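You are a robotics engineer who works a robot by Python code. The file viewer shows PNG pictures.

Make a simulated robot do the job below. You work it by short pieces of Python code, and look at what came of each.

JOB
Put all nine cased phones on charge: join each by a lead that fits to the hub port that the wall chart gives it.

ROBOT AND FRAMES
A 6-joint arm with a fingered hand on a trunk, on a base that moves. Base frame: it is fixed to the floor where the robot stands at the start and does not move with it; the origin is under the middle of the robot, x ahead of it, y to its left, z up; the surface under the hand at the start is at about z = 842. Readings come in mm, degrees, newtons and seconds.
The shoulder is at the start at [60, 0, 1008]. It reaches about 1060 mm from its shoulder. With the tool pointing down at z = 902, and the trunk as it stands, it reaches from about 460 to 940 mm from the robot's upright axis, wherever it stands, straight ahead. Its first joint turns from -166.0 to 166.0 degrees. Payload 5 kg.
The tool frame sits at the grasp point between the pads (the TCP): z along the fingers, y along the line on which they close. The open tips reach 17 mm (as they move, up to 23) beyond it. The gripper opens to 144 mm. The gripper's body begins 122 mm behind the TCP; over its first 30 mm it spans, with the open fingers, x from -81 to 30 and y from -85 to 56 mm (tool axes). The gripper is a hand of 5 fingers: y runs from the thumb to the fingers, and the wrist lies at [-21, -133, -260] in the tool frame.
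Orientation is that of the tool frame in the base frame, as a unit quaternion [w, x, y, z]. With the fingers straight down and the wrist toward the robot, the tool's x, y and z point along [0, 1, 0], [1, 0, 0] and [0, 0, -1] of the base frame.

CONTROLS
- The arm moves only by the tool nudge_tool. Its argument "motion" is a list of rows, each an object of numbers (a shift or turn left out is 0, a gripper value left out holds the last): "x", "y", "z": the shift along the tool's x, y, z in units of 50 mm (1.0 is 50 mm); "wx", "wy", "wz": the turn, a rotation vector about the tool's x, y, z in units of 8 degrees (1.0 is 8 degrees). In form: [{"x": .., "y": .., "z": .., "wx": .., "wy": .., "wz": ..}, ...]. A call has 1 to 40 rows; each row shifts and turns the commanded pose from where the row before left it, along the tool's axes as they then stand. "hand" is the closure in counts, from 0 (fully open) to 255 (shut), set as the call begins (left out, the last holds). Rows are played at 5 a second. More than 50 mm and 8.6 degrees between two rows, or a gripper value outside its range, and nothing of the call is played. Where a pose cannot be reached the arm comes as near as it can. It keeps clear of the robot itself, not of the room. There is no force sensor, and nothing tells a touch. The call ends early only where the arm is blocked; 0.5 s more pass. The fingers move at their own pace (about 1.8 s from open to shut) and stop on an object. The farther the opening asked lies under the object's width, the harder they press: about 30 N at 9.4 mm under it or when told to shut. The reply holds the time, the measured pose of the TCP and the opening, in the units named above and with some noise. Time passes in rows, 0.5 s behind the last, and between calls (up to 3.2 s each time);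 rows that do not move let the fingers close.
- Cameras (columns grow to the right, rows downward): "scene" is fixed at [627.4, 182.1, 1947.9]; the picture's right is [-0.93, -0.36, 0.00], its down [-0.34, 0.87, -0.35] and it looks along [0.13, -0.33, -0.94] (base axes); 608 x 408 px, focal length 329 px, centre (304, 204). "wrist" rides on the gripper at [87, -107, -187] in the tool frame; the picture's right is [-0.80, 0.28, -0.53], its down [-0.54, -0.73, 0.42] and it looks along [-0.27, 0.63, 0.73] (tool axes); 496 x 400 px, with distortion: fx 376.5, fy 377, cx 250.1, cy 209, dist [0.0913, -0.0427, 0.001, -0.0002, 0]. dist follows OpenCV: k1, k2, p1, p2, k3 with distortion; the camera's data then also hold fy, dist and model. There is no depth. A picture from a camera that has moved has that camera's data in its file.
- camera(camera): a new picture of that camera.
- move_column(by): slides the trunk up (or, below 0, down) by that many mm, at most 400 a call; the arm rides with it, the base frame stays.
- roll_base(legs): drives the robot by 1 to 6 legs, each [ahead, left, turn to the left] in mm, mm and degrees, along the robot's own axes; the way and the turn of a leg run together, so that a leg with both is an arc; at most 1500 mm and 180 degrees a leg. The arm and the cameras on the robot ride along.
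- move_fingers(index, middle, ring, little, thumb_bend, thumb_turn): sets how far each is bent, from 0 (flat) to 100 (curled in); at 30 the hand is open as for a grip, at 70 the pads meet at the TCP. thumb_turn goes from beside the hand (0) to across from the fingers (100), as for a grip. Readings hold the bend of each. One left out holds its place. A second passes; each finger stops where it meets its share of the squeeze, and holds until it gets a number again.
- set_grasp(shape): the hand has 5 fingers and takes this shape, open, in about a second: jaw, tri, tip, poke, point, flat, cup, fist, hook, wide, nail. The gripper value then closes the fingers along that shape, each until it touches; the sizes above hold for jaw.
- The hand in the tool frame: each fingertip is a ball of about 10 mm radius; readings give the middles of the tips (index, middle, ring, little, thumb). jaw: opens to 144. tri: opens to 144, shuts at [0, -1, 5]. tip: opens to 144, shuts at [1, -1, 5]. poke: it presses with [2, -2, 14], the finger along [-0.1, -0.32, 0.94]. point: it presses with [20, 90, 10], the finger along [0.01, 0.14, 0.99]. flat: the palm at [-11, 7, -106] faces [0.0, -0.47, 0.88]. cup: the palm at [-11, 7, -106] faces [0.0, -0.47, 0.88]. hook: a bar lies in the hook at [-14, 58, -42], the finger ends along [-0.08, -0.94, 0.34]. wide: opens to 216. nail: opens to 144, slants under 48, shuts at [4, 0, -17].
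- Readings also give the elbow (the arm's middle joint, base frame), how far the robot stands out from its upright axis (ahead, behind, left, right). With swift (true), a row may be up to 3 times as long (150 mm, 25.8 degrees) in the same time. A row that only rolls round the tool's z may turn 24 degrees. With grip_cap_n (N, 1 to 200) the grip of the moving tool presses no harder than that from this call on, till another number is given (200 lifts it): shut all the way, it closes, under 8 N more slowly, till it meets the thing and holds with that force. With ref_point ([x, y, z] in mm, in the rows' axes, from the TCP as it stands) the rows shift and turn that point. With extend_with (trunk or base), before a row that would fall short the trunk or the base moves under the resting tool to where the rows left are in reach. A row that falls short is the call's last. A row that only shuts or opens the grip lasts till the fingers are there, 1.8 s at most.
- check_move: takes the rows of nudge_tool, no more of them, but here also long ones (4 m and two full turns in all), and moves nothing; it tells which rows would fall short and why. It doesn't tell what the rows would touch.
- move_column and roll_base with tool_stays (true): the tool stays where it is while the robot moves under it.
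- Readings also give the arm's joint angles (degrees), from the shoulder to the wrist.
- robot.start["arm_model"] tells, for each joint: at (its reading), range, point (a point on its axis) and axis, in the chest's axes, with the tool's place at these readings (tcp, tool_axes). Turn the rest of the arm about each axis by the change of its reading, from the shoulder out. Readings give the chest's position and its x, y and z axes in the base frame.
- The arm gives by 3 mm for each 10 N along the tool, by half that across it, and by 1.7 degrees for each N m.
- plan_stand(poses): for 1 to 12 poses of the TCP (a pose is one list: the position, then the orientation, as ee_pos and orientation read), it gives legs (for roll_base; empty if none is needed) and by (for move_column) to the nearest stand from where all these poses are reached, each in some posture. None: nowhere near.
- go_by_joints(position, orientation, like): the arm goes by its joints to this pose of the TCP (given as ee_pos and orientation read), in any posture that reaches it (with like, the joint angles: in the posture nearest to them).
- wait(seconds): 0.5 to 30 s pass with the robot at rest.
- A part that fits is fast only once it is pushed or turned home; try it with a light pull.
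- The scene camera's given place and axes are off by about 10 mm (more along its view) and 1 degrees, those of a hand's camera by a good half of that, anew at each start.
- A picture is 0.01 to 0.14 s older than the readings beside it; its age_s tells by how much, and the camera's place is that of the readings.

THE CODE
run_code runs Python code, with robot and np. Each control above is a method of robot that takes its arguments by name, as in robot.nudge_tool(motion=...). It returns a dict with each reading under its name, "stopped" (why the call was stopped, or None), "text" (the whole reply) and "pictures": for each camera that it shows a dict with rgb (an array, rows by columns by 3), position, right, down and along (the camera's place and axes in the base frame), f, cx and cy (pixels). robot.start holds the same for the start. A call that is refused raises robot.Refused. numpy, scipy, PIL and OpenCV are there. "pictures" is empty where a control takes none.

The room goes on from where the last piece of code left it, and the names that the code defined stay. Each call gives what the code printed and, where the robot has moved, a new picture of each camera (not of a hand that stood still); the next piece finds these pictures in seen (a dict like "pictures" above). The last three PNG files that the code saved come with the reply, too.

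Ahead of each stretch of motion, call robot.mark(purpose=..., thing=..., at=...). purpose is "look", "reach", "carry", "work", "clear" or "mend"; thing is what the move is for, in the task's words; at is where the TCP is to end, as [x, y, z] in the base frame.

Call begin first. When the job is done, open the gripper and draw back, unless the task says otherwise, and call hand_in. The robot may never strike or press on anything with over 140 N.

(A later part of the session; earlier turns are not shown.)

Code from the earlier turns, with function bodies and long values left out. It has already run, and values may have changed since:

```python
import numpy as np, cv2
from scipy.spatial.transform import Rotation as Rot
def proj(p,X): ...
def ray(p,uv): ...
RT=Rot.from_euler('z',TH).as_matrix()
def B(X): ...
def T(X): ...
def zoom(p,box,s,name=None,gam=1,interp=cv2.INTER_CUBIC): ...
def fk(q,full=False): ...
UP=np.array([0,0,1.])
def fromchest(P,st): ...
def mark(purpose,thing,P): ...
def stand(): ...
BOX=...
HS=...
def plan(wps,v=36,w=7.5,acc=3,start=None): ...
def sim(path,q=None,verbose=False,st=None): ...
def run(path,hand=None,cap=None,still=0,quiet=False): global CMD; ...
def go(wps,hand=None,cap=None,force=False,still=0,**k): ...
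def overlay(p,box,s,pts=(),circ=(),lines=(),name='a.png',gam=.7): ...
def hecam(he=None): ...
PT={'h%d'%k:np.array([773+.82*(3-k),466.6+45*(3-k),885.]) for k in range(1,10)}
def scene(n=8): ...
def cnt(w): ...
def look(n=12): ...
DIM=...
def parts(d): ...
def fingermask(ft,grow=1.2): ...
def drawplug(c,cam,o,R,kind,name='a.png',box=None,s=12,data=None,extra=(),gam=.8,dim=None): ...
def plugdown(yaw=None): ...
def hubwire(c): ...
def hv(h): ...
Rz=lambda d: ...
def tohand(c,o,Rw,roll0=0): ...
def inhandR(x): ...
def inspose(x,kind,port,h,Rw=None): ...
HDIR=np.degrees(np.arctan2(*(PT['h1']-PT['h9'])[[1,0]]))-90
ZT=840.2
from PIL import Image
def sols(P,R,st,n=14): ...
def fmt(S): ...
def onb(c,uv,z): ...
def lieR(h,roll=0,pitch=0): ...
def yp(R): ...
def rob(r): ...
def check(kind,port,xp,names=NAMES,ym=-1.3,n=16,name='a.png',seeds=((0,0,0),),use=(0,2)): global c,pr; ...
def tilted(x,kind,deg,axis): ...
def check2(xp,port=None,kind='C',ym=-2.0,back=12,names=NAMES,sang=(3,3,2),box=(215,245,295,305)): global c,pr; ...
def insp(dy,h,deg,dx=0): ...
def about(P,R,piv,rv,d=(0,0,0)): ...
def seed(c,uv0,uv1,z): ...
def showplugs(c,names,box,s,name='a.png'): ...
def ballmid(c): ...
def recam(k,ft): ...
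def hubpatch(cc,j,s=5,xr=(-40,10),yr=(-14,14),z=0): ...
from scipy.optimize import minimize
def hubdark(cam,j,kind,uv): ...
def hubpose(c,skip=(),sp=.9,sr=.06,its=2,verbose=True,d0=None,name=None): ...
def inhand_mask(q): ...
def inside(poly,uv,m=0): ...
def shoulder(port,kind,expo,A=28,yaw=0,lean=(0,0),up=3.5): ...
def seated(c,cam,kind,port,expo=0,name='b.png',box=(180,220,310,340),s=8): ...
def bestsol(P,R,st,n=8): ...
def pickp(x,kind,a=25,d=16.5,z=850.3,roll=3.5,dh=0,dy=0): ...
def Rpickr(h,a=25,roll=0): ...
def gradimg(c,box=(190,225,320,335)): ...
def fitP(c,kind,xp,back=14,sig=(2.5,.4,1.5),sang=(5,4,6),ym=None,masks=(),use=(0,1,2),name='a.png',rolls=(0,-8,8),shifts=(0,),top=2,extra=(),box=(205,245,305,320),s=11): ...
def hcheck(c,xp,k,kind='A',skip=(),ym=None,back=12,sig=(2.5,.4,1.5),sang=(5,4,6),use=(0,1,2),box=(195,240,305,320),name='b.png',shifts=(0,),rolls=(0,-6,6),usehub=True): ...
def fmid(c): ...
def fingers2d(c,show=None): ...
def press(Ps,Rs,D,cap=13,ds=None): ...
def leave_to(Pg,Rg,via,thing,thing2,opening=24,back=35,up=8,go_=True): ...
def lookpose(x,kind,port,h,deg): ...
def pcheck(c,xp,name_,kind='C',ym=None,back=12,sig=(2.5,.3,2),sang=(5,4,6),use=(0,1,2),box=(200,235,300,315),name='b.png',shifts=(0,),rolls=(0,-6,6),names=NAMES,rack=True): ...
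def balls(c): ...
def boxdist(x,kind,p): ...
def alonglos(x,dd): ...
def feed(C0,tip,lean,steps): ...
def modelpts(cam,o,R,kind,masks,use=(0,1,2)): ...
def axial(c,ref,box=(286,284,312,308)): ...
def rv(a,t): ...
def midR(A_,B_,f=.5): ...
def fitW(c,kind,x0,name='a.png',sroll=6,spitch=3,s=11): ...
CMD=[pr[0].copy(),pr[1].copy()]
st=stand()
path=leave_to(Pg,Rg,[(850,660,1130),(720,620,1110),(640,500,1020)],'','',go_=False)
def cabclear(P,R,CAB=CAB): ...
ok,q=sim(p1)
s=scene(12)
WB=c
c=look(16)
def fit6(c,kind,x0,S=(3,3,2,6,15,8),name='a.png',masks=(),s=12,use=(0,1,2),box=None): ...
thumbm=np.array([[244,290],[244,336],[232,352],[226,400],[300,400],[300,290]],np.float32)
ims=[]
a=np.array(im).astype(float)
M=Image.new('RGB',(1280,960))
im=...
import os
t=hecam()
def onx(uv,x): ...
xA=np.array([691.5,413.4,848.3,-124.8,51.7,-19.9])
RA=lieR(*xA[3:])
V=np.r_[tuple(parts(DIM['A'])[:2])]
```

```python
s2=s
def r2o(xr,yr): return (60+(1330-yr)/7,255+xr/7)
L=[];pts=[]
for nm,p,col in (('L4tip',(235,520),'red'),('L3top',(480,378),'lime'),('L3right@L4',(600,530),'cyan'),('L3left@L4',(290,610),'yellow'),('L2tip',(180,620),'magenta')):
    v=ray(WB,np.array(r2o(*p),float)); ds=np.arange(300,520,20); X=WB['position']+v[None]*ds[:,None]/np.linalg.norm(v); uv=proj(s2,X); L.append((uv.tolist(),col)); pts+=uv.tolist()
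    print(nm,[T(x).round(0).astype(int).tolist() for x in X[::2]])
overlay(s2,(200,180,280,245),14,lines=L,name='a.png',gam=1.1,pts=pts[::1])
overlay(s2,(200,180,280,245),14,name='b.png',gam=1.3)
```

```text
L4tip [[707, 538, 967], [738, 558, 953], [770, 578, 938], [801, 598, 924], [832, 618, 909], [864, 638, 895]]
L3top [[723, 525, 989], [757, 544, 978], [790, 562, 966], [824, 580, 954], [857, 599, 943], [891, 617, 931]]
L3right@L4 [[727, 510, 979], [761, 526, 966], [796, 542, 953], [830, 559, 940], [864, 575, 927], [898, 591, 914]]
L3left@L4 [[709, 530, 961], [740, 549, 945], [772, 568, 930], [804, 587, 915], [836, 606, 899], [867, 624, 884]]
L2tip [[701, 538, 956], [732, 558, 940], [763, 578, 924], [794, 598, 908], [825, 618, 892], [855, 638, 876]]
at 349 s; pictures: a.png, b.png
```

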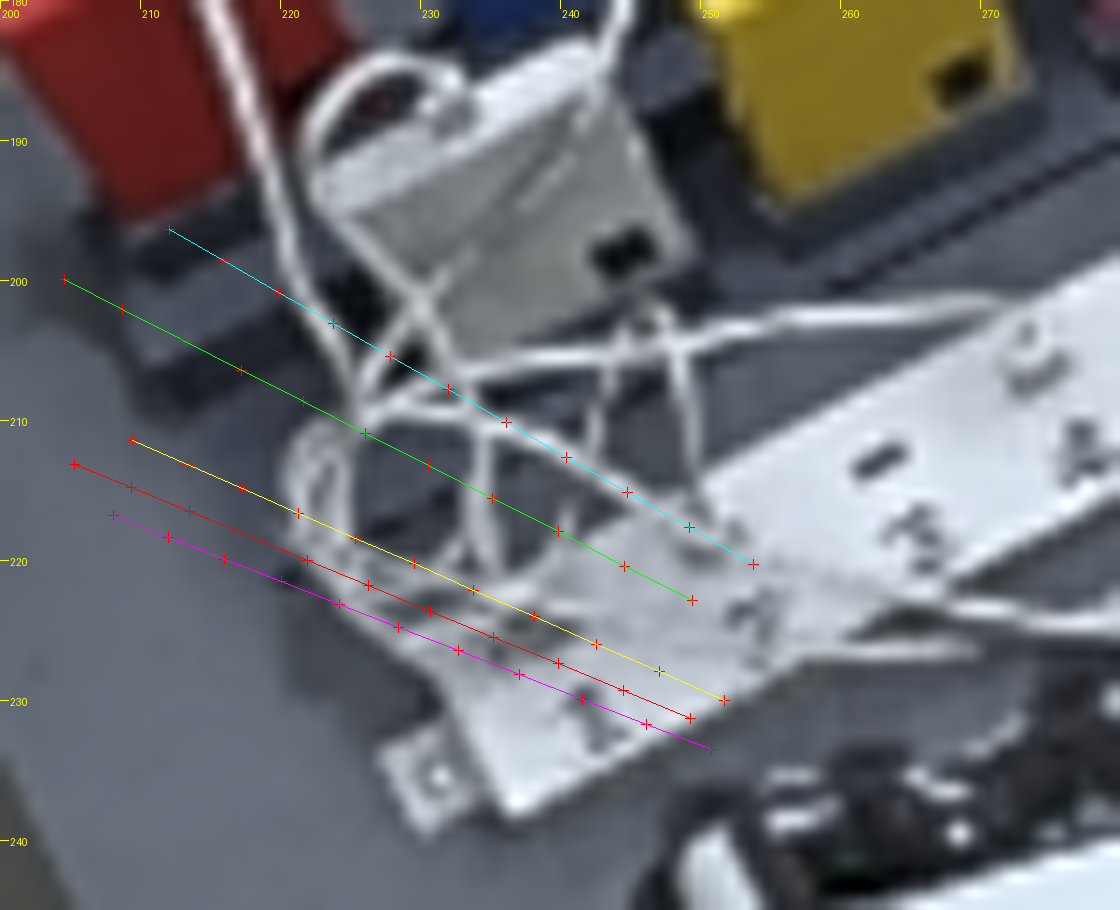

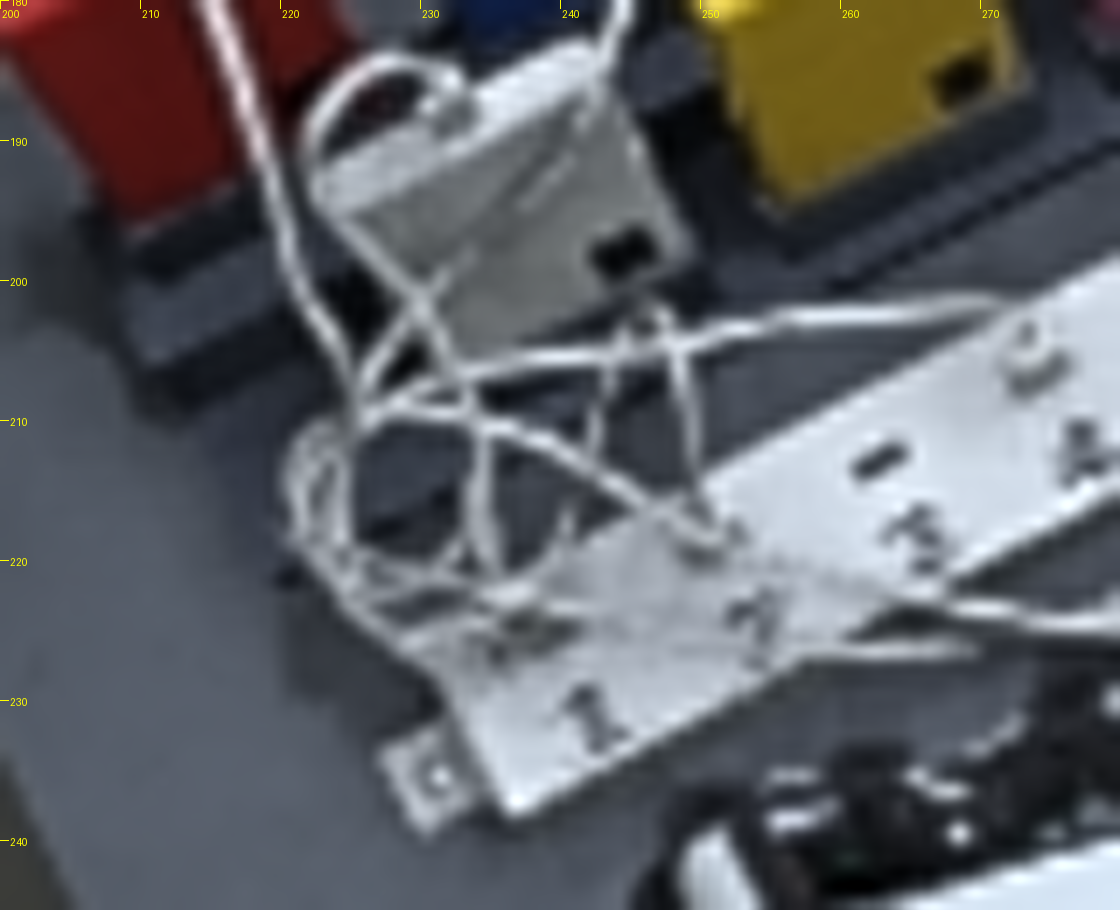

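```python
print('L5',[onb(c,uv,ZT+2.2).round(1).tolist() for uv in ((190,265),(197,293),(205,313),(245,255),(255,280),(257,288))])
def fingcaps(w):
    "rough capsules of the nail shape at opening w, tool frame"
    e=(w-20)/2
    return [((2.8,-20.8-e,-17.8),(1,-52-e*.9,-28),11),((1,-52-e*.9,-28),(0,-60-e*.5,-65),14),((3.8,20.5+e,-15.5),(6,37+e,-29),9.6),((6,37+e,-29),(9,57+e*.7,-56),11),((-13,-5.8,-66),(-20,16,-32),10),((-20,16,-32),(-18,42,-52),11),((-42,12,-44),(-40,38,-55),11)]
def capclear(P,R,w,boxes):
    out=[]
    for i,(a,b,r) in enumerate(fingcaps(w)):
        p=P+(np.array(a)+np.linspace(0,1,9)[:,None]*(np.array(b)-a))@R.T
        for o,(lo,hi) in boxes.items(): out.append((round(float(np.linalg.norm(np.maximum(np.maximum(np.array(lo)-p,p-np.array(hi)),0),axis=1).min()-r),1),i,o))
    return sorted(out)[:3]
OB={'hub':((736,165,800),(792,587,870.6)),'bench':((449,-500,700),(1000,697,840.2)),'p4':((767.9,415.7,870),(776.2,431.3,902))}
def grasp_on(o,Rw,d,a_eff,el,e,dh=0):
    "pinch of a plug in any pose: el = slope of the thumb-to-index line (below 0: index lower); e = ball line above the plug's axis"
    u=Rz(dh)@Rw[:,0]; v=np.cross(u,UP); v/=np.linalg.norm(v); w=np.cross(u,v)
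    s_=-np.sin(np.radians(el))/abs(w[2]); y=v*np.sqrt(1-s_**2)+w*s_; dn=np.cross(u,y); a=np.radians(a_eff)
    x=np.cos(a)*u-np.sin(a)*dn; R=np.c_[x,y,np.cross(x,y)]; G=o-Rw[:,0]*d-dn*e
    return G-R@np.array([3.6,-.2,-16.9]),R
for el,dh,ae in ((-20,0,25),(-25,0,25),(-20,-8,25),(-24,-8,25),(-24,-8,28)):
    P,R=grasp_on(xA[:3],RA,16,ae,el,3.8,dh); print(el,dh,ae,P.round(1),capclear(P,R,25,OB),'idx',(P+R@[3.8,23,-15.5]).round(1),'th',(P+R@[2.8,-23,-17.8]).round(1),fmt(sols(P,R,st)))
```

```text
L5 [[651.2, 424.3, 842.4], [670.4, 420.8, 842.4], [684.4, 420.5, 842.4], [658.5, 470.9, 842.4], [678.6, 469.4, 842.4], [684.5, 468.0, 842.4]]
-20 0 25 [704.1 423.6 840.9] [(-2.0, 2, 'bench'), (0.4, 0, 'hub'), (1.2, 1, 'hub')] idx [682.3 439.7 847.8] th [714.5 411.9 865.7] [33, 45, 87, -9, 74, -157] m15 c9knuc | [33, 45, 87, -147, -74, 64] m17 c9knuc
-25 0 25 [704.9 422.8 841.4] [(-3.9, 2, 'bench'), (0.0, 3, 'bench'), (4.5, 0, 'hub')] idx [683.3 439.9 845.9] th [713.1 412.1 867.4] [32, 42, 91, -9, 66, -151] m21 c3knuc | [32, 42, 91, -152, -66, 65] m12 c3knuc
-20 -8 25 [703.8 423.  840.9] [(-2.0, 2, 'bench'), (2.1, 1, 'hub'), (3.1, 0, 'hub')] idx [684.4 442.  847.8] th [712.4 410.1 865.7] [34, 45, 87, -6, 72, -151] m21 c9knuc | [34, 45, 87, -146, -72, 69] m18 c9knuc
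-24 -8 25 [704.4 422.3 841.3] [(-3.5, 2, 'bench'), (0.8, 3, 'bench'), (3.4, 6, 'hub')] idx [685.2 442.1 846.3] th [711.3 410.4 867. ] [32, 43, 90, -7, 67, -145] m27 c4knuc | [32, 43, 90, -150, -67, 71] m14 c4knuc
-24 -8 28 [703.7 421.7 841.2] [(-3.5, 2, 'bench'), (0.8, 3, 'bench'), (1.3, 6, 'hub')] idx [685.1 442.1 846.3] th [711.4 410.4 867. ] [32, 44, 87, -9, 70, -143] m29 c4knuc | [32, 44, 87, -151, -70, 75] m13 c4knuc
at 349 s; pictures: none, as the robot has not moved
```

```python
for el,dh,ae,e in ((-18,-10,25,4.6),(-16,-12,25,4.2)):
    P,R=grasp_on(xA[:3],RA,17,ae,el,e,dh); print(el,dh,ae,P.round(1),capclear(P,R,23,OB),'idx',(P+R@[3.8,22,-15.5]).round(1),'th',(P+R@[2.8,-22,-17.8]).round(1),fmt(sols(P,R,st)))
Pk,Rk=grasp_on(xA[:3],RA,17,25,-18,4.6,-10)
mark('reach','lead 3 hub plug',Pk)
go([(Pk+UP*21+[-3,2,0],Rk)],hand=cnt(24))
c=look(16); zoom(c,(0,0,496,400),2.2,'c.png',gam=.8)
x2,(o2,R2),sc=fit6(c,'A',xA,S=(2,2,2,5,10,6),name='a.png',box=(190,250,300,350),s=9)
```

```text
-18 -10 25 [703.6 424.  841.8] [(0.2, 2, 'bench'), (1.4, 1, 'hub'), (2.8, 6, 'hub')] idx [685.4 442.6 850. ] th [711.9 411.  865.7] [34, 46, 85, -5, 75, -152] m20 c12knuc | [34, 46, 85, -144, -75, 70] m20 c12knuc
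-16 -12 25 [703.4 424.3 841.3] [(-0.5, 1, 'hub'), (0.6, 2, 'bench'), (1.4, 6, 'hub')] idx [685.9 443.  850.4] th [712.  410.5 864.7] [35, 47, 84, -5, 77, -153] m19 c12curl | [35, 47, 84, -141, -77, 71] m23 c12curl
  sim: rows 5 err 0.0 jump 7 margin 21 q5 77..96 clear 30 ('curl2', 'hub') q [  34.   43.    0.   86. -143.  -77.   72.]
TCP [700.6 427.1 862.3] t=350.8 stopped=None gripper_width=23.1 bend=[72.0, 93.0, 95.0, 96.0, 48.0, 100.0] joint angles=[34.2, 43.4, 0.0, 85.6, -142.8, -77.4, 71.4]
   meas-cmd [-0.   1.1 -0.5] [0.14 0.09 0.26]
W162 pose-cmd [ 0.4 -0.1  0. ] [0.14 0.13 0.23] fk-cmd [ 1.1 -0.6  1.1]
   6-fit 71.8 [ 692.2  413.6  850.  -124.5   53.7  -20.1]
at 351 s; pictures: scene, wrist, c.png, a.png
```

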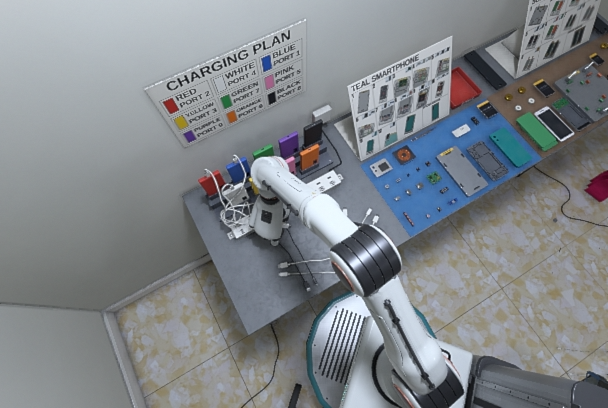

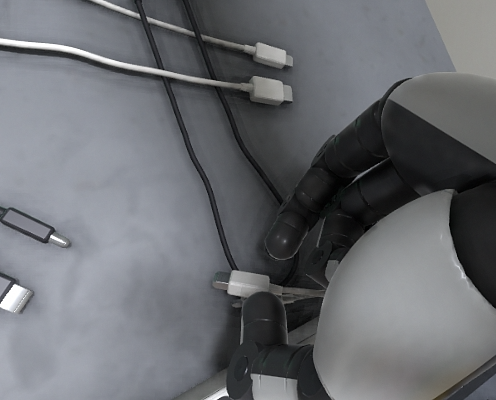

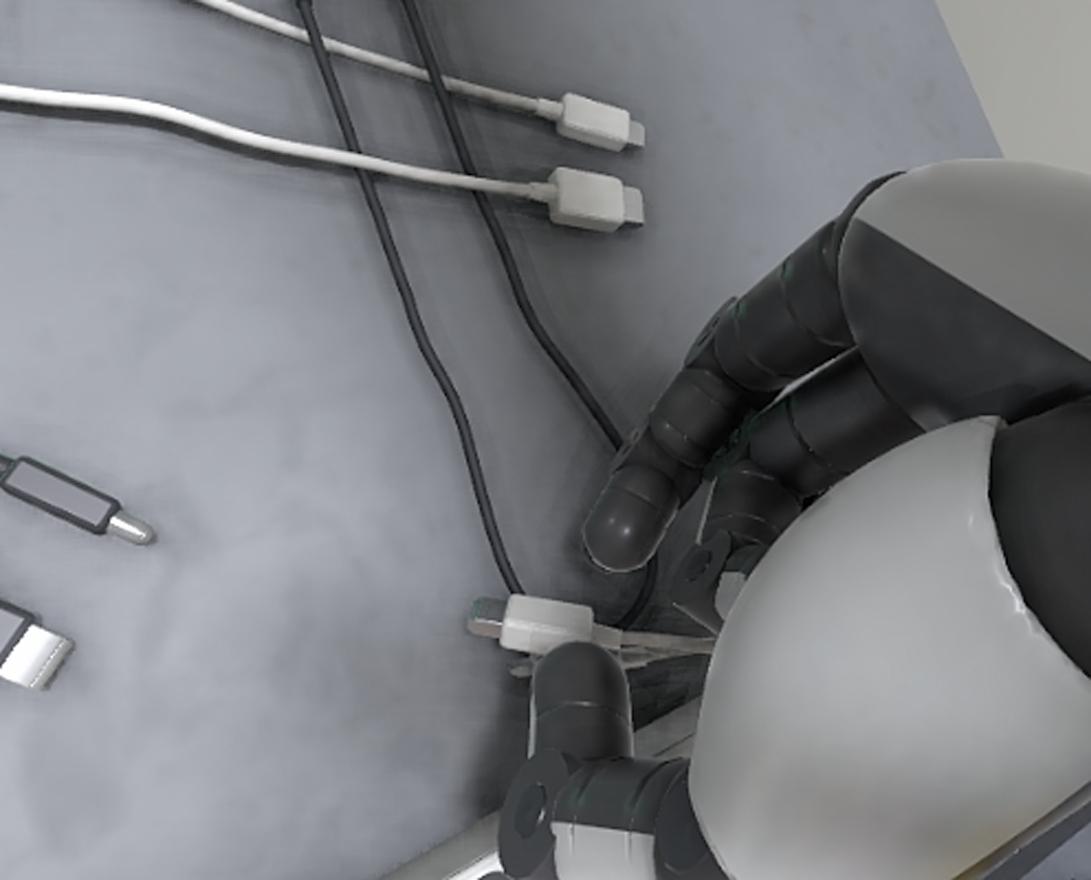

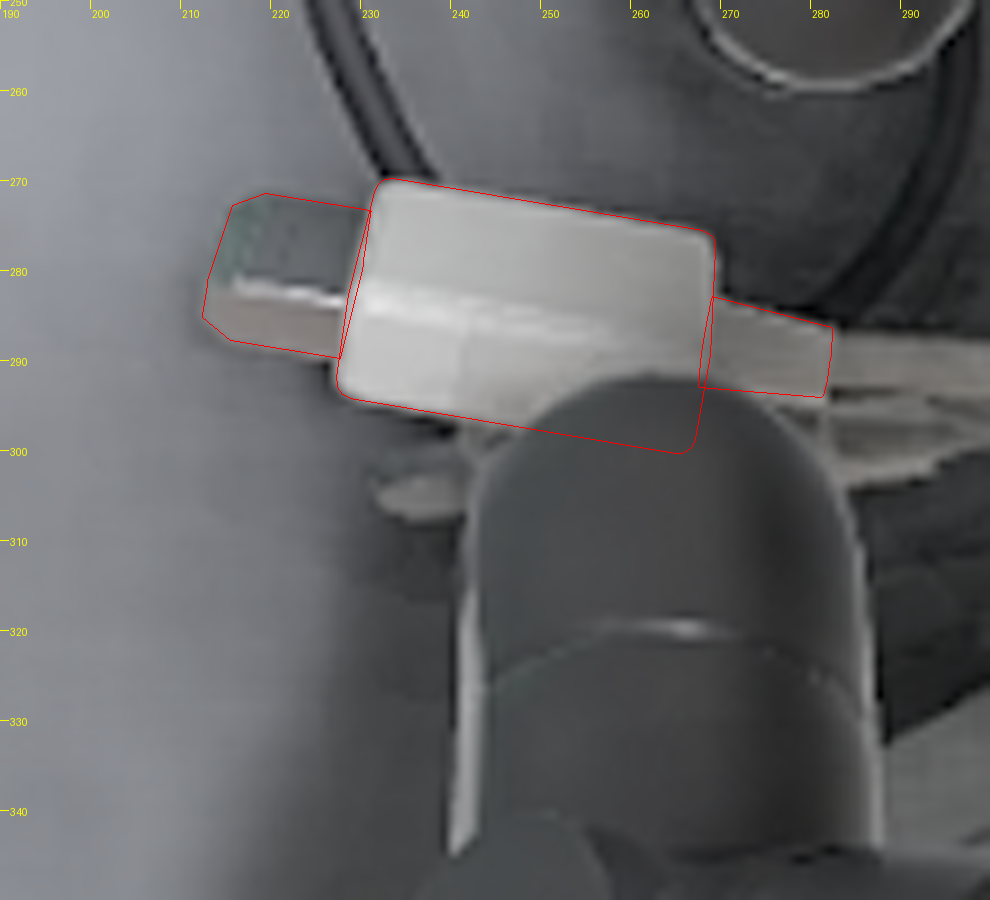

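```python
x2[2]=849.8; Pk,Rk=grasp_on(x2[:3],lieR(*x2[3:]),16.5,25,-18,3.6,-10)
print(Pk.round(1),capclear(Pk,Rk,23,OB),'idx',(Pk+Rk@[3.8,22,-15.5]).round(1))
go([(Pk,Rk)],v=10)
c=look(12); x3,(o3,R3),sc=fit6(c,'A',x2,S=(1.5,1.5,1,5,10,6),name='a.png',box=(200,230,310,330),s=9); print(tohand(c,o3,R3).round(1), c['ft'])
```

```text
[704.5 424.  842.3] [(0.7, 2, 'bench'), (1.5, 1, 'hub'), (2.6, 0, 'hub')] idx [686.2 442.4 850.5]
  sim: rows 5 err 0.0 jump 1 margin 21 q5 75..77 clear 12 ('knuckle', 'table') q [  34.   46.    0.   85. -143.  -75.   70.]
TCP [704.6 422.8 842.3] t=352.1 stopped=None gripper_width=23.2 bend=[72.0, 93.0, 95.0, 96.0, 48.0, 100.0] joint angles=[34.5, 45.9, 0.0, 84.5, -143.2, -75.9, 70.2]
   meas-cmd [ 0.2 -1.2 -0. ] [ 0.14  0.3  -0.01]
W163 pose-cmd [ 0.6 -1.6  0.7] [ 0.13  0.33 -0.05] fk-cmd [ 1.2 -1.2  1.3]
   6-fit 90.5 [ 691.4  412.4  850.  -125.    58.8  -17.9]
[17.3 -1.4 -5.6 26.3 -9.3  0. ] [[3.0, 21.6, -15.6], [-12.0, -5.8, -66.5], [-34.6, -9.9, -79.2], [-51.3, -12.4, -87.7], [3.4, -24.1, -18.8]]
at 352 s; pictures: scene, wrist, a.png
```

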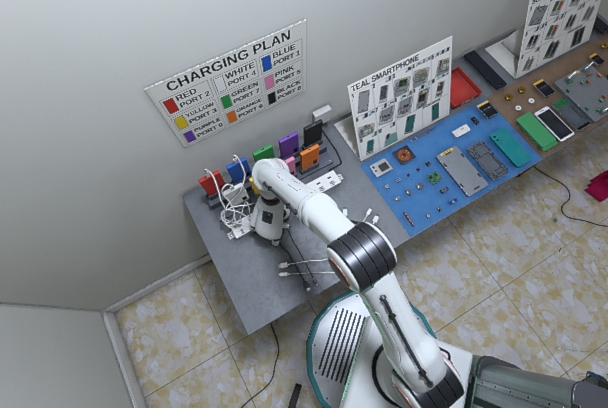

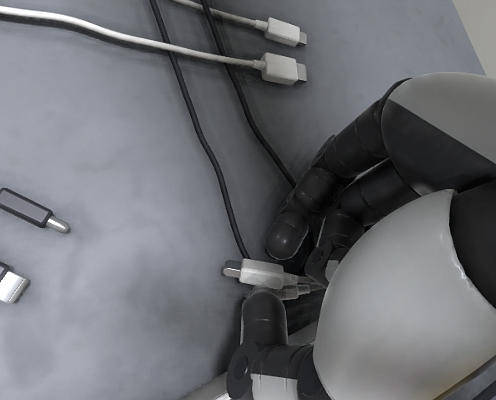

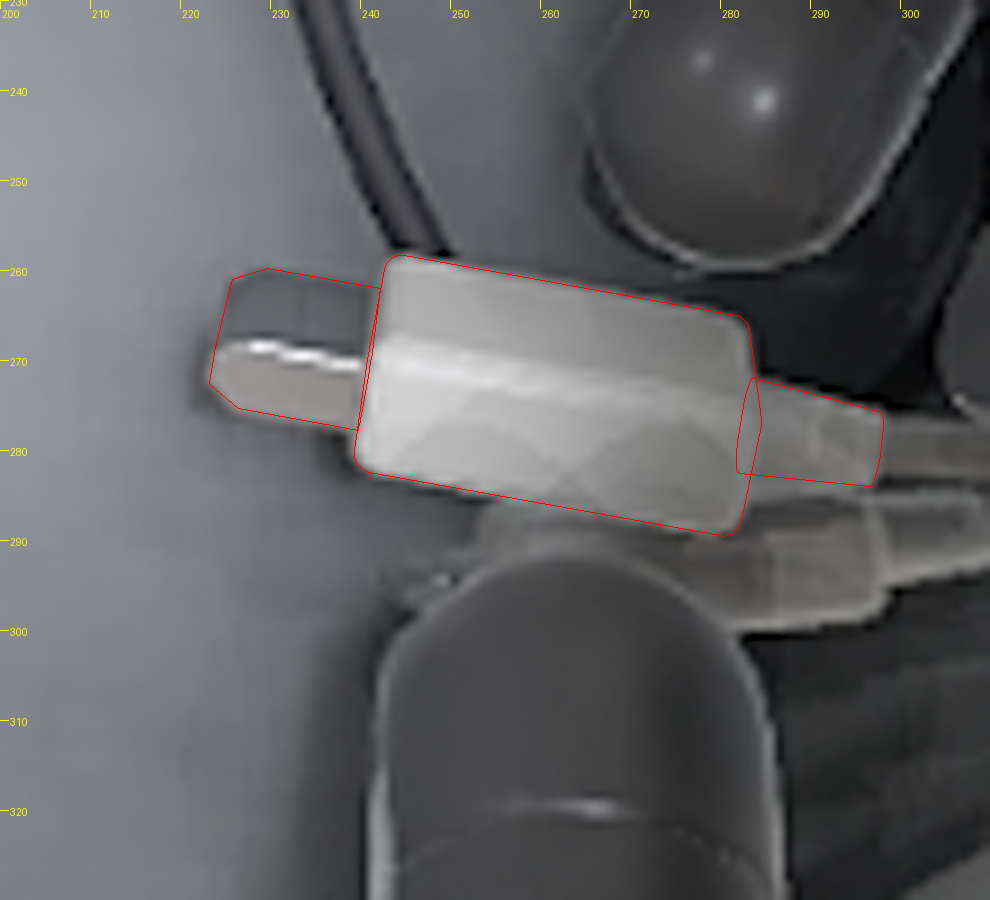

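```python
run([tuple(CMD)],hand=255,cap=10,still=1)
c=look(12); print(c['ft'],balls(c).round(1))
xh=fitP(c,'A',[17.3,-2.5,-5.6,26,-4,30],back=16,sig=(2.5,1.5,2),sang=(8,8,25),rolls=(0,-30,30,55),top=3,name='a.png',box=(200,230,310,330),s=9)
```

```text
TCP [704.7 422.9 842.1] t=354.0 stopped=None gripper_width=5.8 bend=[74.0, 98.0, 99.0, 100.0, 50.0, 100.0] joint angles=[34.4, 45.9, 0.0, 84.6, -143.3, -75.7, 70.2]
   meas-cmd [ 0.2 -1.1 -0.2] [-0.04  0.31 -0.02]
W164 pose-cmd [ 0.7 -1.5  0.5] [ 0.03  0.3  -0.06] fk-cmd [ 0.9 -0.5  0.6]
[[4.6, 10.9, -14.0], [-11.8, -5.0, -76.9], [-34.8, -9.1, -87.8], [-51.2, -9.8, -95.8], [2.9, -18.0, -18.6]] [[  4.5  11.2 -14. ]
 [  3.8 -17.2 -18.6]]
   fit 63.8 [17.3 -3.9 -3.2 30.1 -8.7 66.5] tip [25.1 -5.3  1.4]
   fit 63.2 [17.3 -3.4 -3.2 30.6 -7.5 62.5] tip [25.1 -4.6  1.4]
   fit 62.4 [17.2 -3.5 -3.1 30.3 -8.  63.3] tip [25.1 -4.8  1.5]
at 354 s; pictures: scene, wrist, a.png
```

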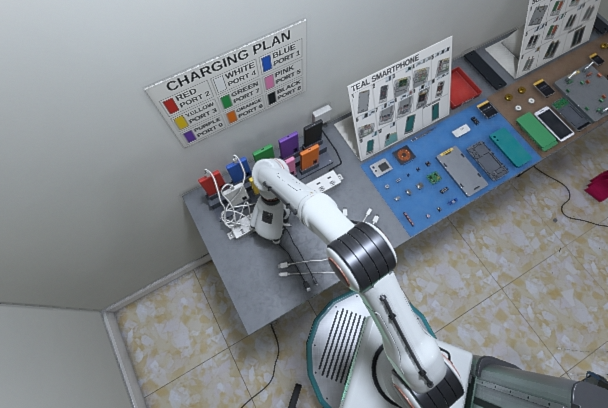

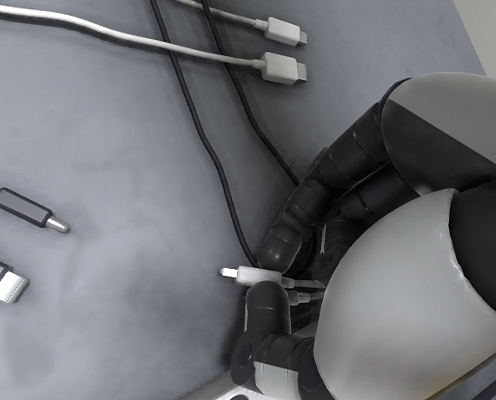

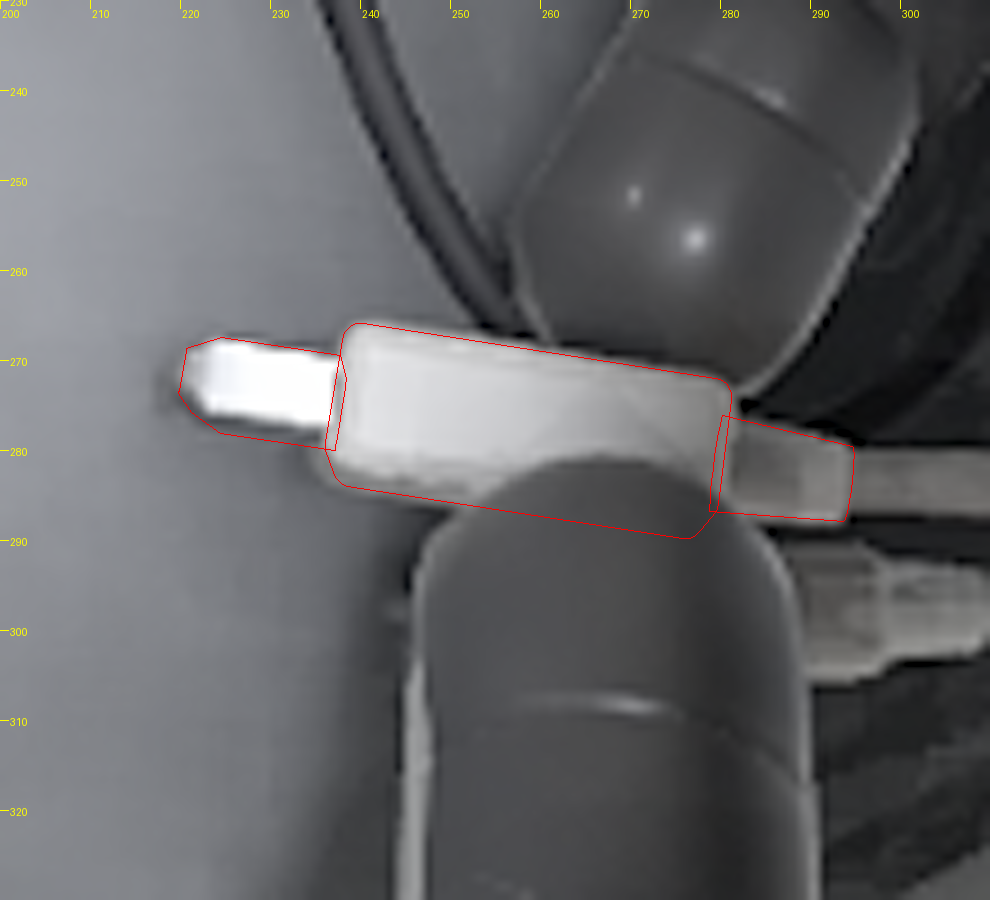

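```python
bl=balls(c); print([round(boxdist(xh,'A',b),1) for b in bl])
def insopts(x,kind,port,h=0,yaws=(HDIR,)):
    for r0 in (0,180):
        Rw=plugdown(HDIR+r0); P,R=inspose(x,kind,port,h,Rw); print(r0,yp(R),P.round(0),fmt(sols(P,R,stand())))
for rl in (55,65,80,99):
    x=xh.copy(); x[5]=rl; print('roll',rl); insopts(x,'A',PT['h5'],-3)
```

```text
[np.float64(8.5), np.float64(9.6)]
roll 55
0 [54. 30.  9.] [776. 389. 891.] [60, 66, 66, -81, -121, 20] m43 c-5cam | [60, 66, 66, 16, 121, 116] m43 c-5cam
180 [-126.   30.    9.] [766. 368. 891.] [15, 66, 65, 149, -109, -75] m15 c-28palm | [15, 66, 65, -102, 109, 34] m52 c-28palm
roll 65
0 [64. 30.  9.] [775. 390. 891.] [58, 73, 51, -75, -138, 33] m26 c-16wr | [58, 73, 51, 1, 138, 108] m26 c-16wr
180 [-116.   30.    9.] [768. 367. 891.] [14, 60, 78, 137, -98, -77] m27 c-14palm | [14, 60, 77, -103, 98, 43] m58 c-14palm
roll 80
0 [79. 30.  9.] [772. 390. 891.] 
180 [-101.   30.    9.] [771. 367. 891.] [13, 52, 94, 119, -85, -75] m45 c-9knuc | [13, 52, 94, -110, 85, 55] m53 c-9knuc
roll 99
0 [98. 30.  9.] [768. 390. 891.] 
180 [-82.  30.   9.] [775. 367. 891.] [15, 44, 111, 92, -73, -68] m36 c-0knuc | [15, 44, 111, -129, 73, 71] m35 c-0knuc
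at 354 s; pictures: none, as the robot has not moved
```

```python
def clearall(P,R,q,st,n=4):
    pts=fromchest(fk(q,True)[2],st); S=[(k,P+R@np.array(c_,float),r) for k,(c_,r) in HS.items()]
    for nm,a,b,r in(('upper',1,2,65),('fore',3,4,52),('wr',4,5,50)):
        S+=[(nm,pts[a]+(pts[b]-pts[a])*t,r) for t in np.linspace(0,1,6)]
    out={}
    for k,c_,r in S:
        for o,(lo,hi) in BOX.items():
            d=float(np.linalg.norm(np.maximum(np.maximum(np.array(lo)-c_,c_-np.array(hi)),0))-r)
            if d<out.get((k,o),(1e9,))[0]: out[(k,o)]=(d,c_.round(0).tolist())
    return [(round(v[0]),k,v[1]) for k,v in sorted(out.items(),key=lambda kv:kv[1][0])[:n]]
for rl in (55,65):
  for ln in (0,-5):
    x=xh.copy(); x[5]=rl; Rw=Rot.from_rotvec([0,np.radians(ln),0]).as_matrix()@plugdown(); P,R=inspose(x,'A',PT['h5'],-4,Rw)
    for q,m,cl in sols(P,R,st)[:1]: print(rl,ln,q.round(0),clearall(P,R,q,st))
```

```text
55 0 [  60.   65.    0.   66.  -81. -121.   19.] [(-6, ('cam', 'hub'), [748.0, 155.0, 885.0]), (18, ('wr', 'front'), [767.0, 191.0, 995.0]), (20, ('cam', 'table'), [748.0, 155.0, 885.0]), (22, ('fore', 'board'), [775.0, 124.0, 1016.0])]
55 -5 [  60.   64.    0.   70.  -82. -118.   11.] [(-8, ('cam', 'hub'), [747.0, 155.0, 883.0]), (18, ('cam', 'table'), [747.0, 155.0, 883.0]), (26, ('fore', 'board'), [762.0, 124.0, 1016.0]), (28, ('wr', 'board'), [762.0, 124.0, 1016.0])]
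65 0 [  58.   73.    0.   52.  -75. -137.   32.] [(-16, ('wr', 'front'), [803.0, 180.0, 999.0]), (-6, ('cam', 'hub'), [787.0, 154.0, 885.0]), (2, ('palm2', 'front'), [782.0, 220.0, 989.0]), (14, ('thumb', 'front'), [796.0, 293.0, 926.0])]
65 -5 [  59.   70.    0.   57.  -80. -131.   21.] [(-5, ('wr', 'front'), [792.0, 180.0, 1002.0]), (-5, ('cam', 'hub'), [786.0, 154.0, 886.0]), (13, ('palm2', 'front'), [771.0, 220.0, 990.0]), (20, ('thumb', 'front'), [790.0, 293.0, 928.0])]
at 354 s; pictures: none, as the robot has not moved
```

```python
Rd=Rpickr(-168,27,12); Gd=np.array([640,532,856.0])
Pd=Gd-Rd@np.array([3.6,-3,-16.5]); print(fmt(sols(Pd,Rd,st)), capclear(Pd,Rd,9,OB), cabclear(Pd,Rd))
V=np.r_[tuple(parts(DIM['A'])[:2])]; print('lowest',((V@inhandR(xh).T+xh[:3])@Rd.T+Pd)[:,2].min()-ZT)
P0,R0=CMD
path=plan([(P0+UP*12,R0),(P0+[-18,14,30],midR(R0,Rd,.2)),(Pd+[10,-40,32],midR(R0,Rd,.7)),(Pd+UP*9,Rd)],v=24,w=6); ok,q=sim(path); assert ok
mark('mend','lead 3 hub plug',Pd); run(path)
c=look(12); zoom(c,(0,0,496,400),2.2,'c.png',gam=.8)
xh2=fitP(c,'A',xh,back=16,sig=(2.5,1,2),sang=(8,8,20),rolls=(0,-20,20),top=2,name='a.png',box=(200,230,310,330),s=9)
s=scene(8); zoom(s,(190,160,330,290),7,'b.png',gam=.9)
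```

```text
[36, 62, 72, -104, -106, 103] m56 c-9fore | [36, 62, 72, 8, 106, -145] m27 c-9fore [(1.5, 1, 'bench'), (3.0, 0, 'bench'), (9.2, 2, 'bench')] (-21, 'palm2', 'cab3')
lowest 1.8562621639741792
  sim: rows 11 err 0.0 jump 6 margin 21 q5 76..107 clear -2 ('fore', 'front') q [  36.   61.    0.   71. -104. -107.  104.]
Traceback (most recent call last):
  File "code266", line 5, in <module>
    path=plan([(P0+UP*12,R0),(P0+[-18,14,30],midR(R0,Rd,.2)),(Pd+[10,-40,32],midR(R0,Rd,.7)),(Pd+UP*9,Rd)],v=24,w=6); ok,q=sim(path); assert ok
                                                                                                                                             ^^
AssertionError
at 354 s; pictures: none, as the robot has not moved
```

```python
CAB2={'bundle':((772,525,870),(850,600,965)),'l4':((768,415,870),(815,560,945)),'up':((805,470,940),(860,590,1050))}
for G in ((640,532),(620,560),(625,590),(610,600),(600,400),(640,380)):
  for h in (-168,180,165,150):
    out=[]
    for a,rl,z in ((24,10,856),(25,0,850.2)):
        R=Rpickr(h,a,rl); P=np.array([*G,z])-R@np.array([3.6,-3,-16.5]); S=[x for x in sols(P,R,st,8) if x[0][5]<0]
        out.append((clearall(P,R,S[0][0],st,2)[:2],cabclear(P,R,CAB2)) if S else None)
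    print(G,h,round(np.hypot(G[0]+8-800,G[1]-565)),[None if o is None else ([(a,b[0]) for a,b,_ in o[0]],o[1][:2]) for o in out])
```

```text
(640, 532) -168 156 [([(8, 'fore'), (9, 'wr')], (-3, 'palm2')), None]
(640, 532) 180 156 [([(7, 'curl'), (16, 'palm')], (1, 'palm')), ([(4, 'curl'), (10, 'curl2')], (-1, 'palm'))]
(640, 532) 165 156 [([(6, 'curl'), (20, 'palm')], (9, 'palm')), ([(2, 'curl'), (10, 'curl2')], (3, 'palm'))]
(640, 532) 150 156 [([(10, 'curl'), (18, 'curl2')], (21, 'palm')), ([(6, 'curl'), (10, 'curl2')], (12, 'palm'))]
(620, 560) -168 172 [([(23, 'fore'), (23, 'curl2')], (8, 'wrist')), None]
(620, 560) 180 172 [([(23, 'curl2'), (25, 'curl')], (21, 'palm')), ([(10, 'curl2'), (15, 'curl')], (19, 'palm'))]
(620, 560) 165 172 [([(23, 'curl2'), (25, 'curl')], (29, 'palm')), ([(10, 'curl2'), (15, 'curl')], (23, 'palm'))]
(620, 560) 150 172 [([(23, 'curl2'), (25, 'curl')], (41, 'palm')), ([(10, 'curl2'), (15, 'curl')], (32, 'palm'))]
(625, 590) -168 169 [([(19, 'fore'), (21, 'wr')], (-17, 'wrist')), ([(10, 'curl2'), (15, 'curl')], (-16, 'wrist'))]
(625, 590) 180 169 [([(23, 'palm'), (23, 'curl2')], (14, 'palm2')), ([(10, 'curl2'), (15, 'curl')], (9, 'wrist'))]
(625, 590) 165 169 [([(20, 'curl'), (23, 'curl2')], (24, 'palm')), ([(10, 'curl2'), (15, 'curl')], (19, 'palm'))]
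(625, 590) 150 169 [([(23, 'curl2'), (24, 'curl')], (36, 'palm')), ([(10, 'curl2'), (15, 'curl')], (27, 'palm'))]
(610, 600) -168 185 [([(23, 'curl2'), (25, 'curl')], (-6, 'wrist')), ([(10, 'curl2'), (15, 'curl')], (-1, 'wrist'))]
(610, 600) 180 185 [([(23, 'curl2'), (25, 'curl')], (25, 'palm2')), ([(10, 'curl2'), (15, 'curl')], (23, 'wrist'))]
(610, 600) 165 185 [([(23, 'curl2'), (25, 'curl')], (39, 'palm')), ([(10, 'curl2'), (15, 'curl')], (35, 'palm'))]
(610, 600) 150 185 [([(23, 'curl2'), (25, 'curl')], (51, 'palm')), ([(10, 'curl2'), (15, 'curl')], (42, 'palm'))]
(600, 400) -168 253 [([(23, 'curl2'), (25, 'curl')], (40, 'palm')), None]
(600, 400) 180 253 [([(23, 'curl2'), (25, 'curl')], (47, 'palm')), None]
(600, 400) 165 253 [([(23, 'curl2'), (25, 'curl')], (62, 'palm')), ([(10, 'curl2'), (15, 'curl')], (51, 'palm'))]
(600, 400) 150 253 [([(23, 'curl2'), (25, 'curl')], (80, 'palm')), ([(10, 'curl2'), (15, 'curl')], (66, 'palm'))]
(640, 380) -168 239 [([(8, 'fore'), (9, 'wr')], (12, 'palm')), None]
(640, 380) 180 239 [([(7, 'curl'), (16, 'palm')], (24, 'palm')), None]
(640, 380) 165 239 [([(6, 'curl'), (20, 'palm')], (42, 'palm')), ([(2, 'curl'), (10, 'curl2')], (28, 'palm'))]
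(640, 380) 150 239 [([(10, 'curl'), (18, 'curl2')], (56, 'curl2')), ([(6, 'curl'), (10, 'curl2')], (46, 'palm'))]
at 354 s; pictures: none, as the robot has not moved
```

```python
Rd=Rpickr(175,26,11); Gd=np.array([623,564,856.0])
Pd=Gd-Rd@np.array([3.6,-3,-16.5]); print(capclear(Pd,Rd,9,OB), cabclear(Pd,Rd,CAB2))
print('lowest',((V@inhandR(xh).T+xh[:3])@Rd.T+Pd)[:,2].min()-ZT)
P0,R0=CMD
path=plan([(P0+UP*12,R0),(P0+[-22,18,32],midR(R0,Rd,.2)),(Pd+[14,-50,36],midR(R0,Rd,.72)),(Pd+UP*7,Rd)],v=24,w=6.5); ok,q=sim(path); assert ok
print([cabclear(p,r,CAB2)[0] for p,r in path])
mark('mend','lead 3 hub plug',Pd); run(path)
c=look(12); zoom(c,(0,0,496,400),2.2,'c.png',gam=.8)
xh2=fitP(c,'A',xh,back=16,sig=(2.5,1,2),sang=(8,8,20),rolls=(0,-20,20),top=2,name='a.png',box=(200,230,310,330),s=9)
s=scene(8); zoom(s,(190,160,330,290),7,'b.png',gam=.9)
```

```text
[(2.4, 1, 'bench'), (3.3, 0, 'bench'), (8.8, 2, 'bench')] (17, 'palm', 'l4')
lowest 1.5470977539570185
  sim: rows 12 err 0.0 jump 5 margin 21 q5 76..89 clear 20 ('knuckle', 'table') q [  37.   52.    0.   90. -102.  -86.   96.]
[3, 7, 18, 21, 23, 24, 24, 22, 21, 18, 17, 17]
TCP [618.5 569.8 847.2] t=356.9 stopped=None gripper_width=2.1 bend=[74.0, 100.0, 100.0, 100.0, 52.0, 100.0] joint angles=[36.7, 51.5, 0.0, 89.6, -101.5, -86.6, 96.1]
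   meas-cmd [-1.1 -0.6 -0.3] [-0.02  0.28 -0.  ]
W165 pose-cmd [-1.6 -1.1 -0.3] [-0.02  0.33 -0.01] fk-cmd [ 0.7 -0.7  0.9]
   fit 60.1 [18.6 -4.6 -4.3 22.  -8.7 89.8] tip [27.  -6.  -0.8]
   fit 55.6 [18.  -3.5 -2.8 27.7 -5.  30.3] tip [26.1 -4.3  1.4]
at 357 s; pictures: scene, wrist, c.png, a.png, b.png
```

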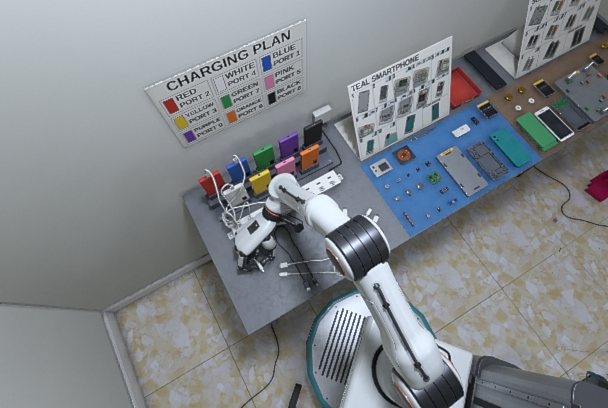

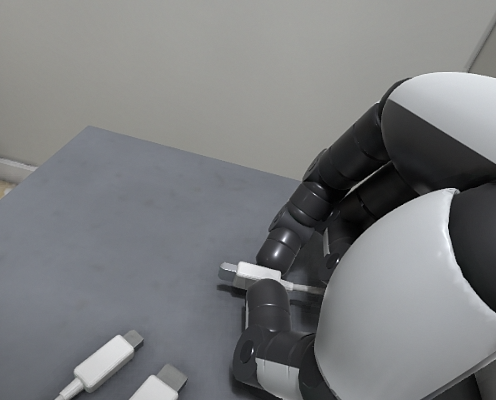

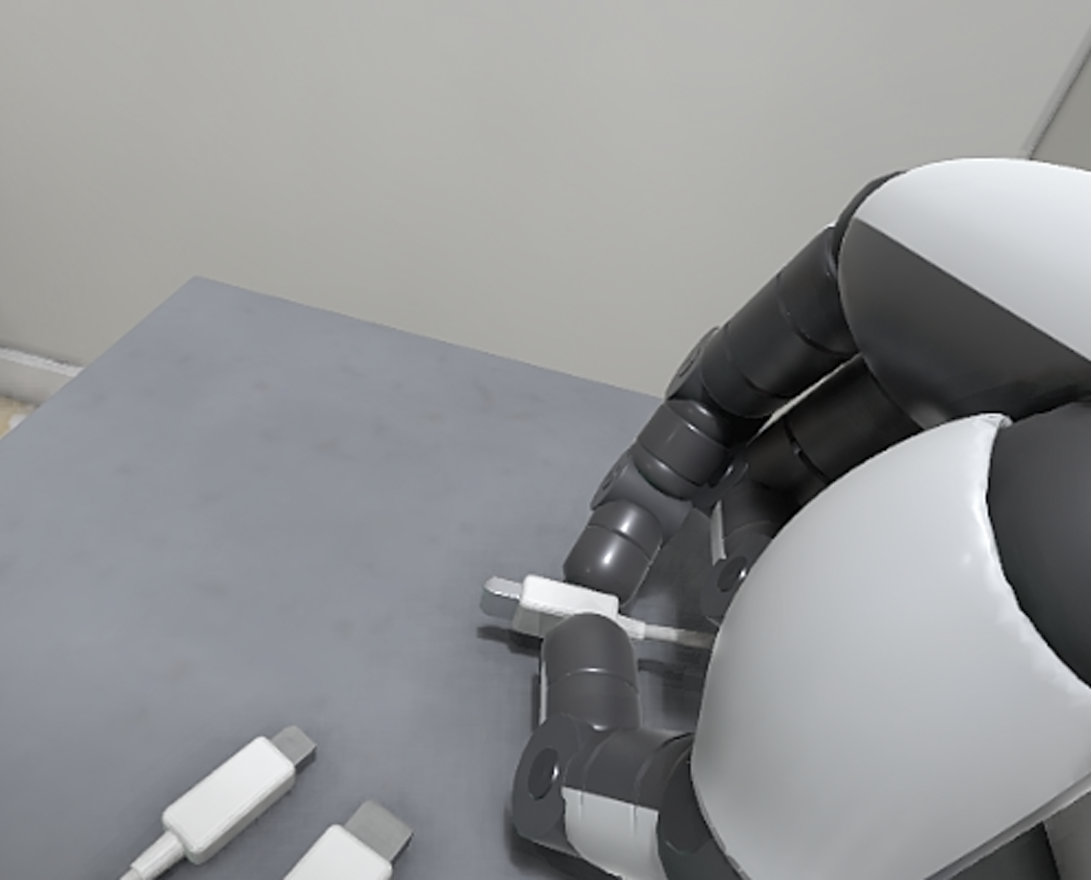

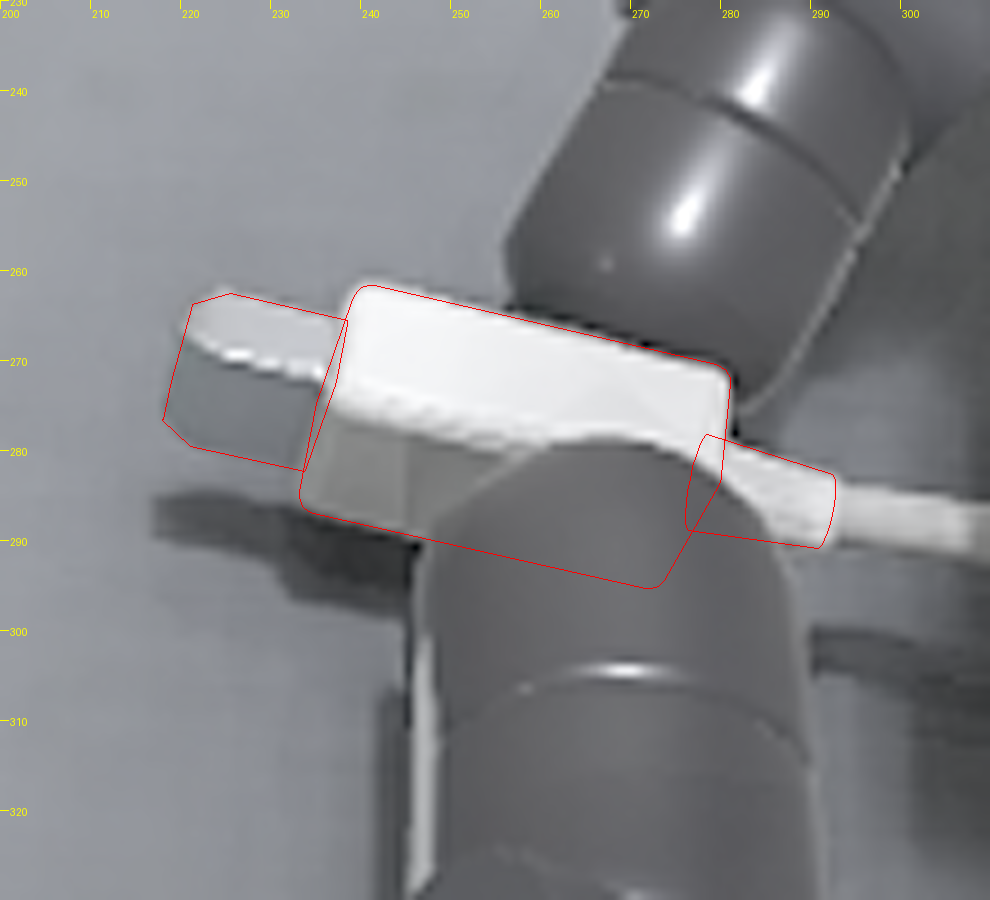

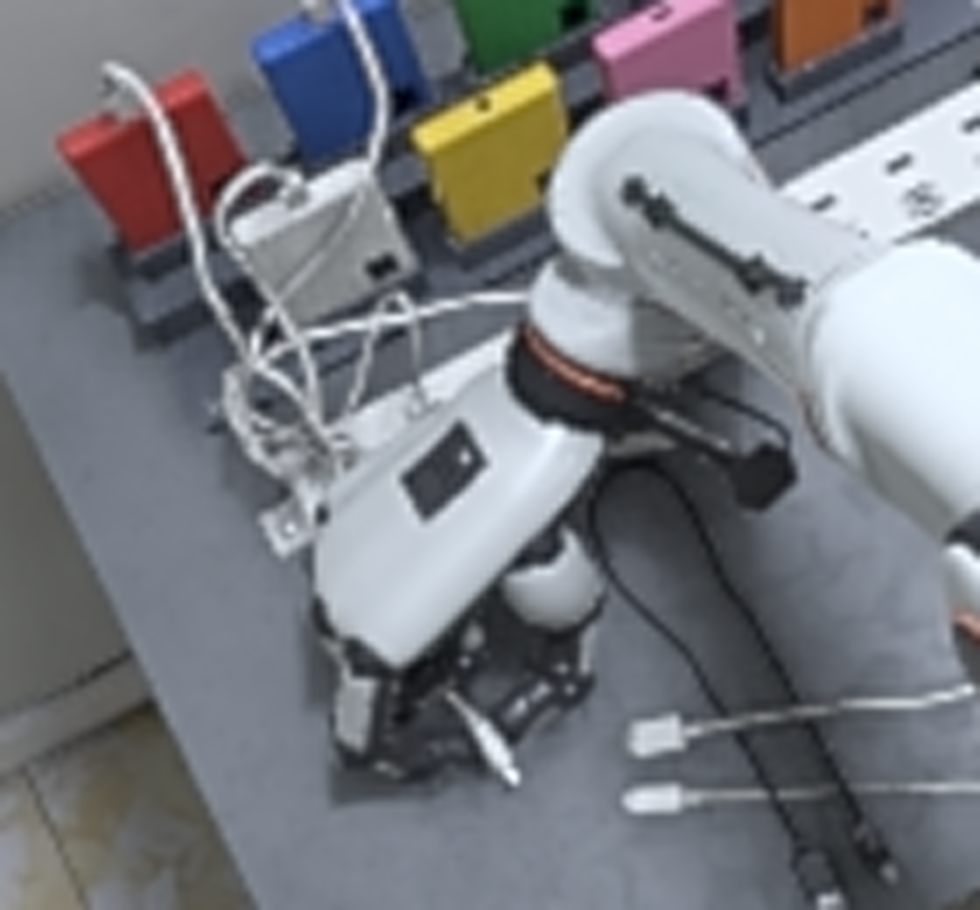

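```python
P_,R_=c['pr']; low=((V@inhandR(xh2).T+xh2[:3])@R_.T+P_)[:,2].min()-ZT; print('low',low,[b.round(1) for b in ballmid(c)])
P0,R0=CMD; piv=P0+R0@np.array([3.6,-3,-16.5]); yh=R0[:,1]*[1,1,0]; yh/=np.linalg.norm(yh)
R1=Rpickr(175,25,8); R2=Rpickr(175,25,0)
def at(G,R): return (G-R@np.array([3.6,-3,-16.5]),R)
G1=piv-UP*(low+.3); print(G1)
run([at(piv-UP*4,R0),at(G1,R0)])
run([at(G1-yh*3,R1),at(G1-yh*6,R1),at(G1-yh*9,midR(R1,R2)),at(G1-yh*12,R2),at(G1-yh*14.5,R2)],hand=cnt(25))
c=look(12); zoom(c,(200,230,310,330),9,'a.png',gam=.8)
```

```text
low 8.67141062583903 [array([620. , 576.5, 864. ]), array([622.1, 548.8, 861.4])]
[623.   564.   854.03]
TCP [619.  570.2 838.8] t=357.7 stopped=None gripper_width=1.2 bend=[74.0, 100.0, 100.0, 100.0, 53.0, 100.0] joint angles=[36.6, 52.5, 0.0, 89.3, -101.5, -86.1, 95.4]
   meas-cmd [-0.5 -0.2  0.3] [-0.02  0.28 -0.  ]
TCP [617.3 552.  837.8] t=359.1 stopped=None gripper_width=25.5 bend=[72.0, 93.0, 95.0, 96.0, 48.0, 100.0] joint angles=[34.4, 48.8, 0.0, 90.7, -112.8, -78.7, 102.2]
   meas-cmd [-1.  -0.8  0.2] [-0.24  0.3  -0.2 ]
W166 pose-cmd [-1.  -0.8  0.4] [-0.24  0.34 -0.2 ] fk-cmd [-0.1 -0.6  0.7]
at 359 s; pictures: scene, wrist, a.png
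```

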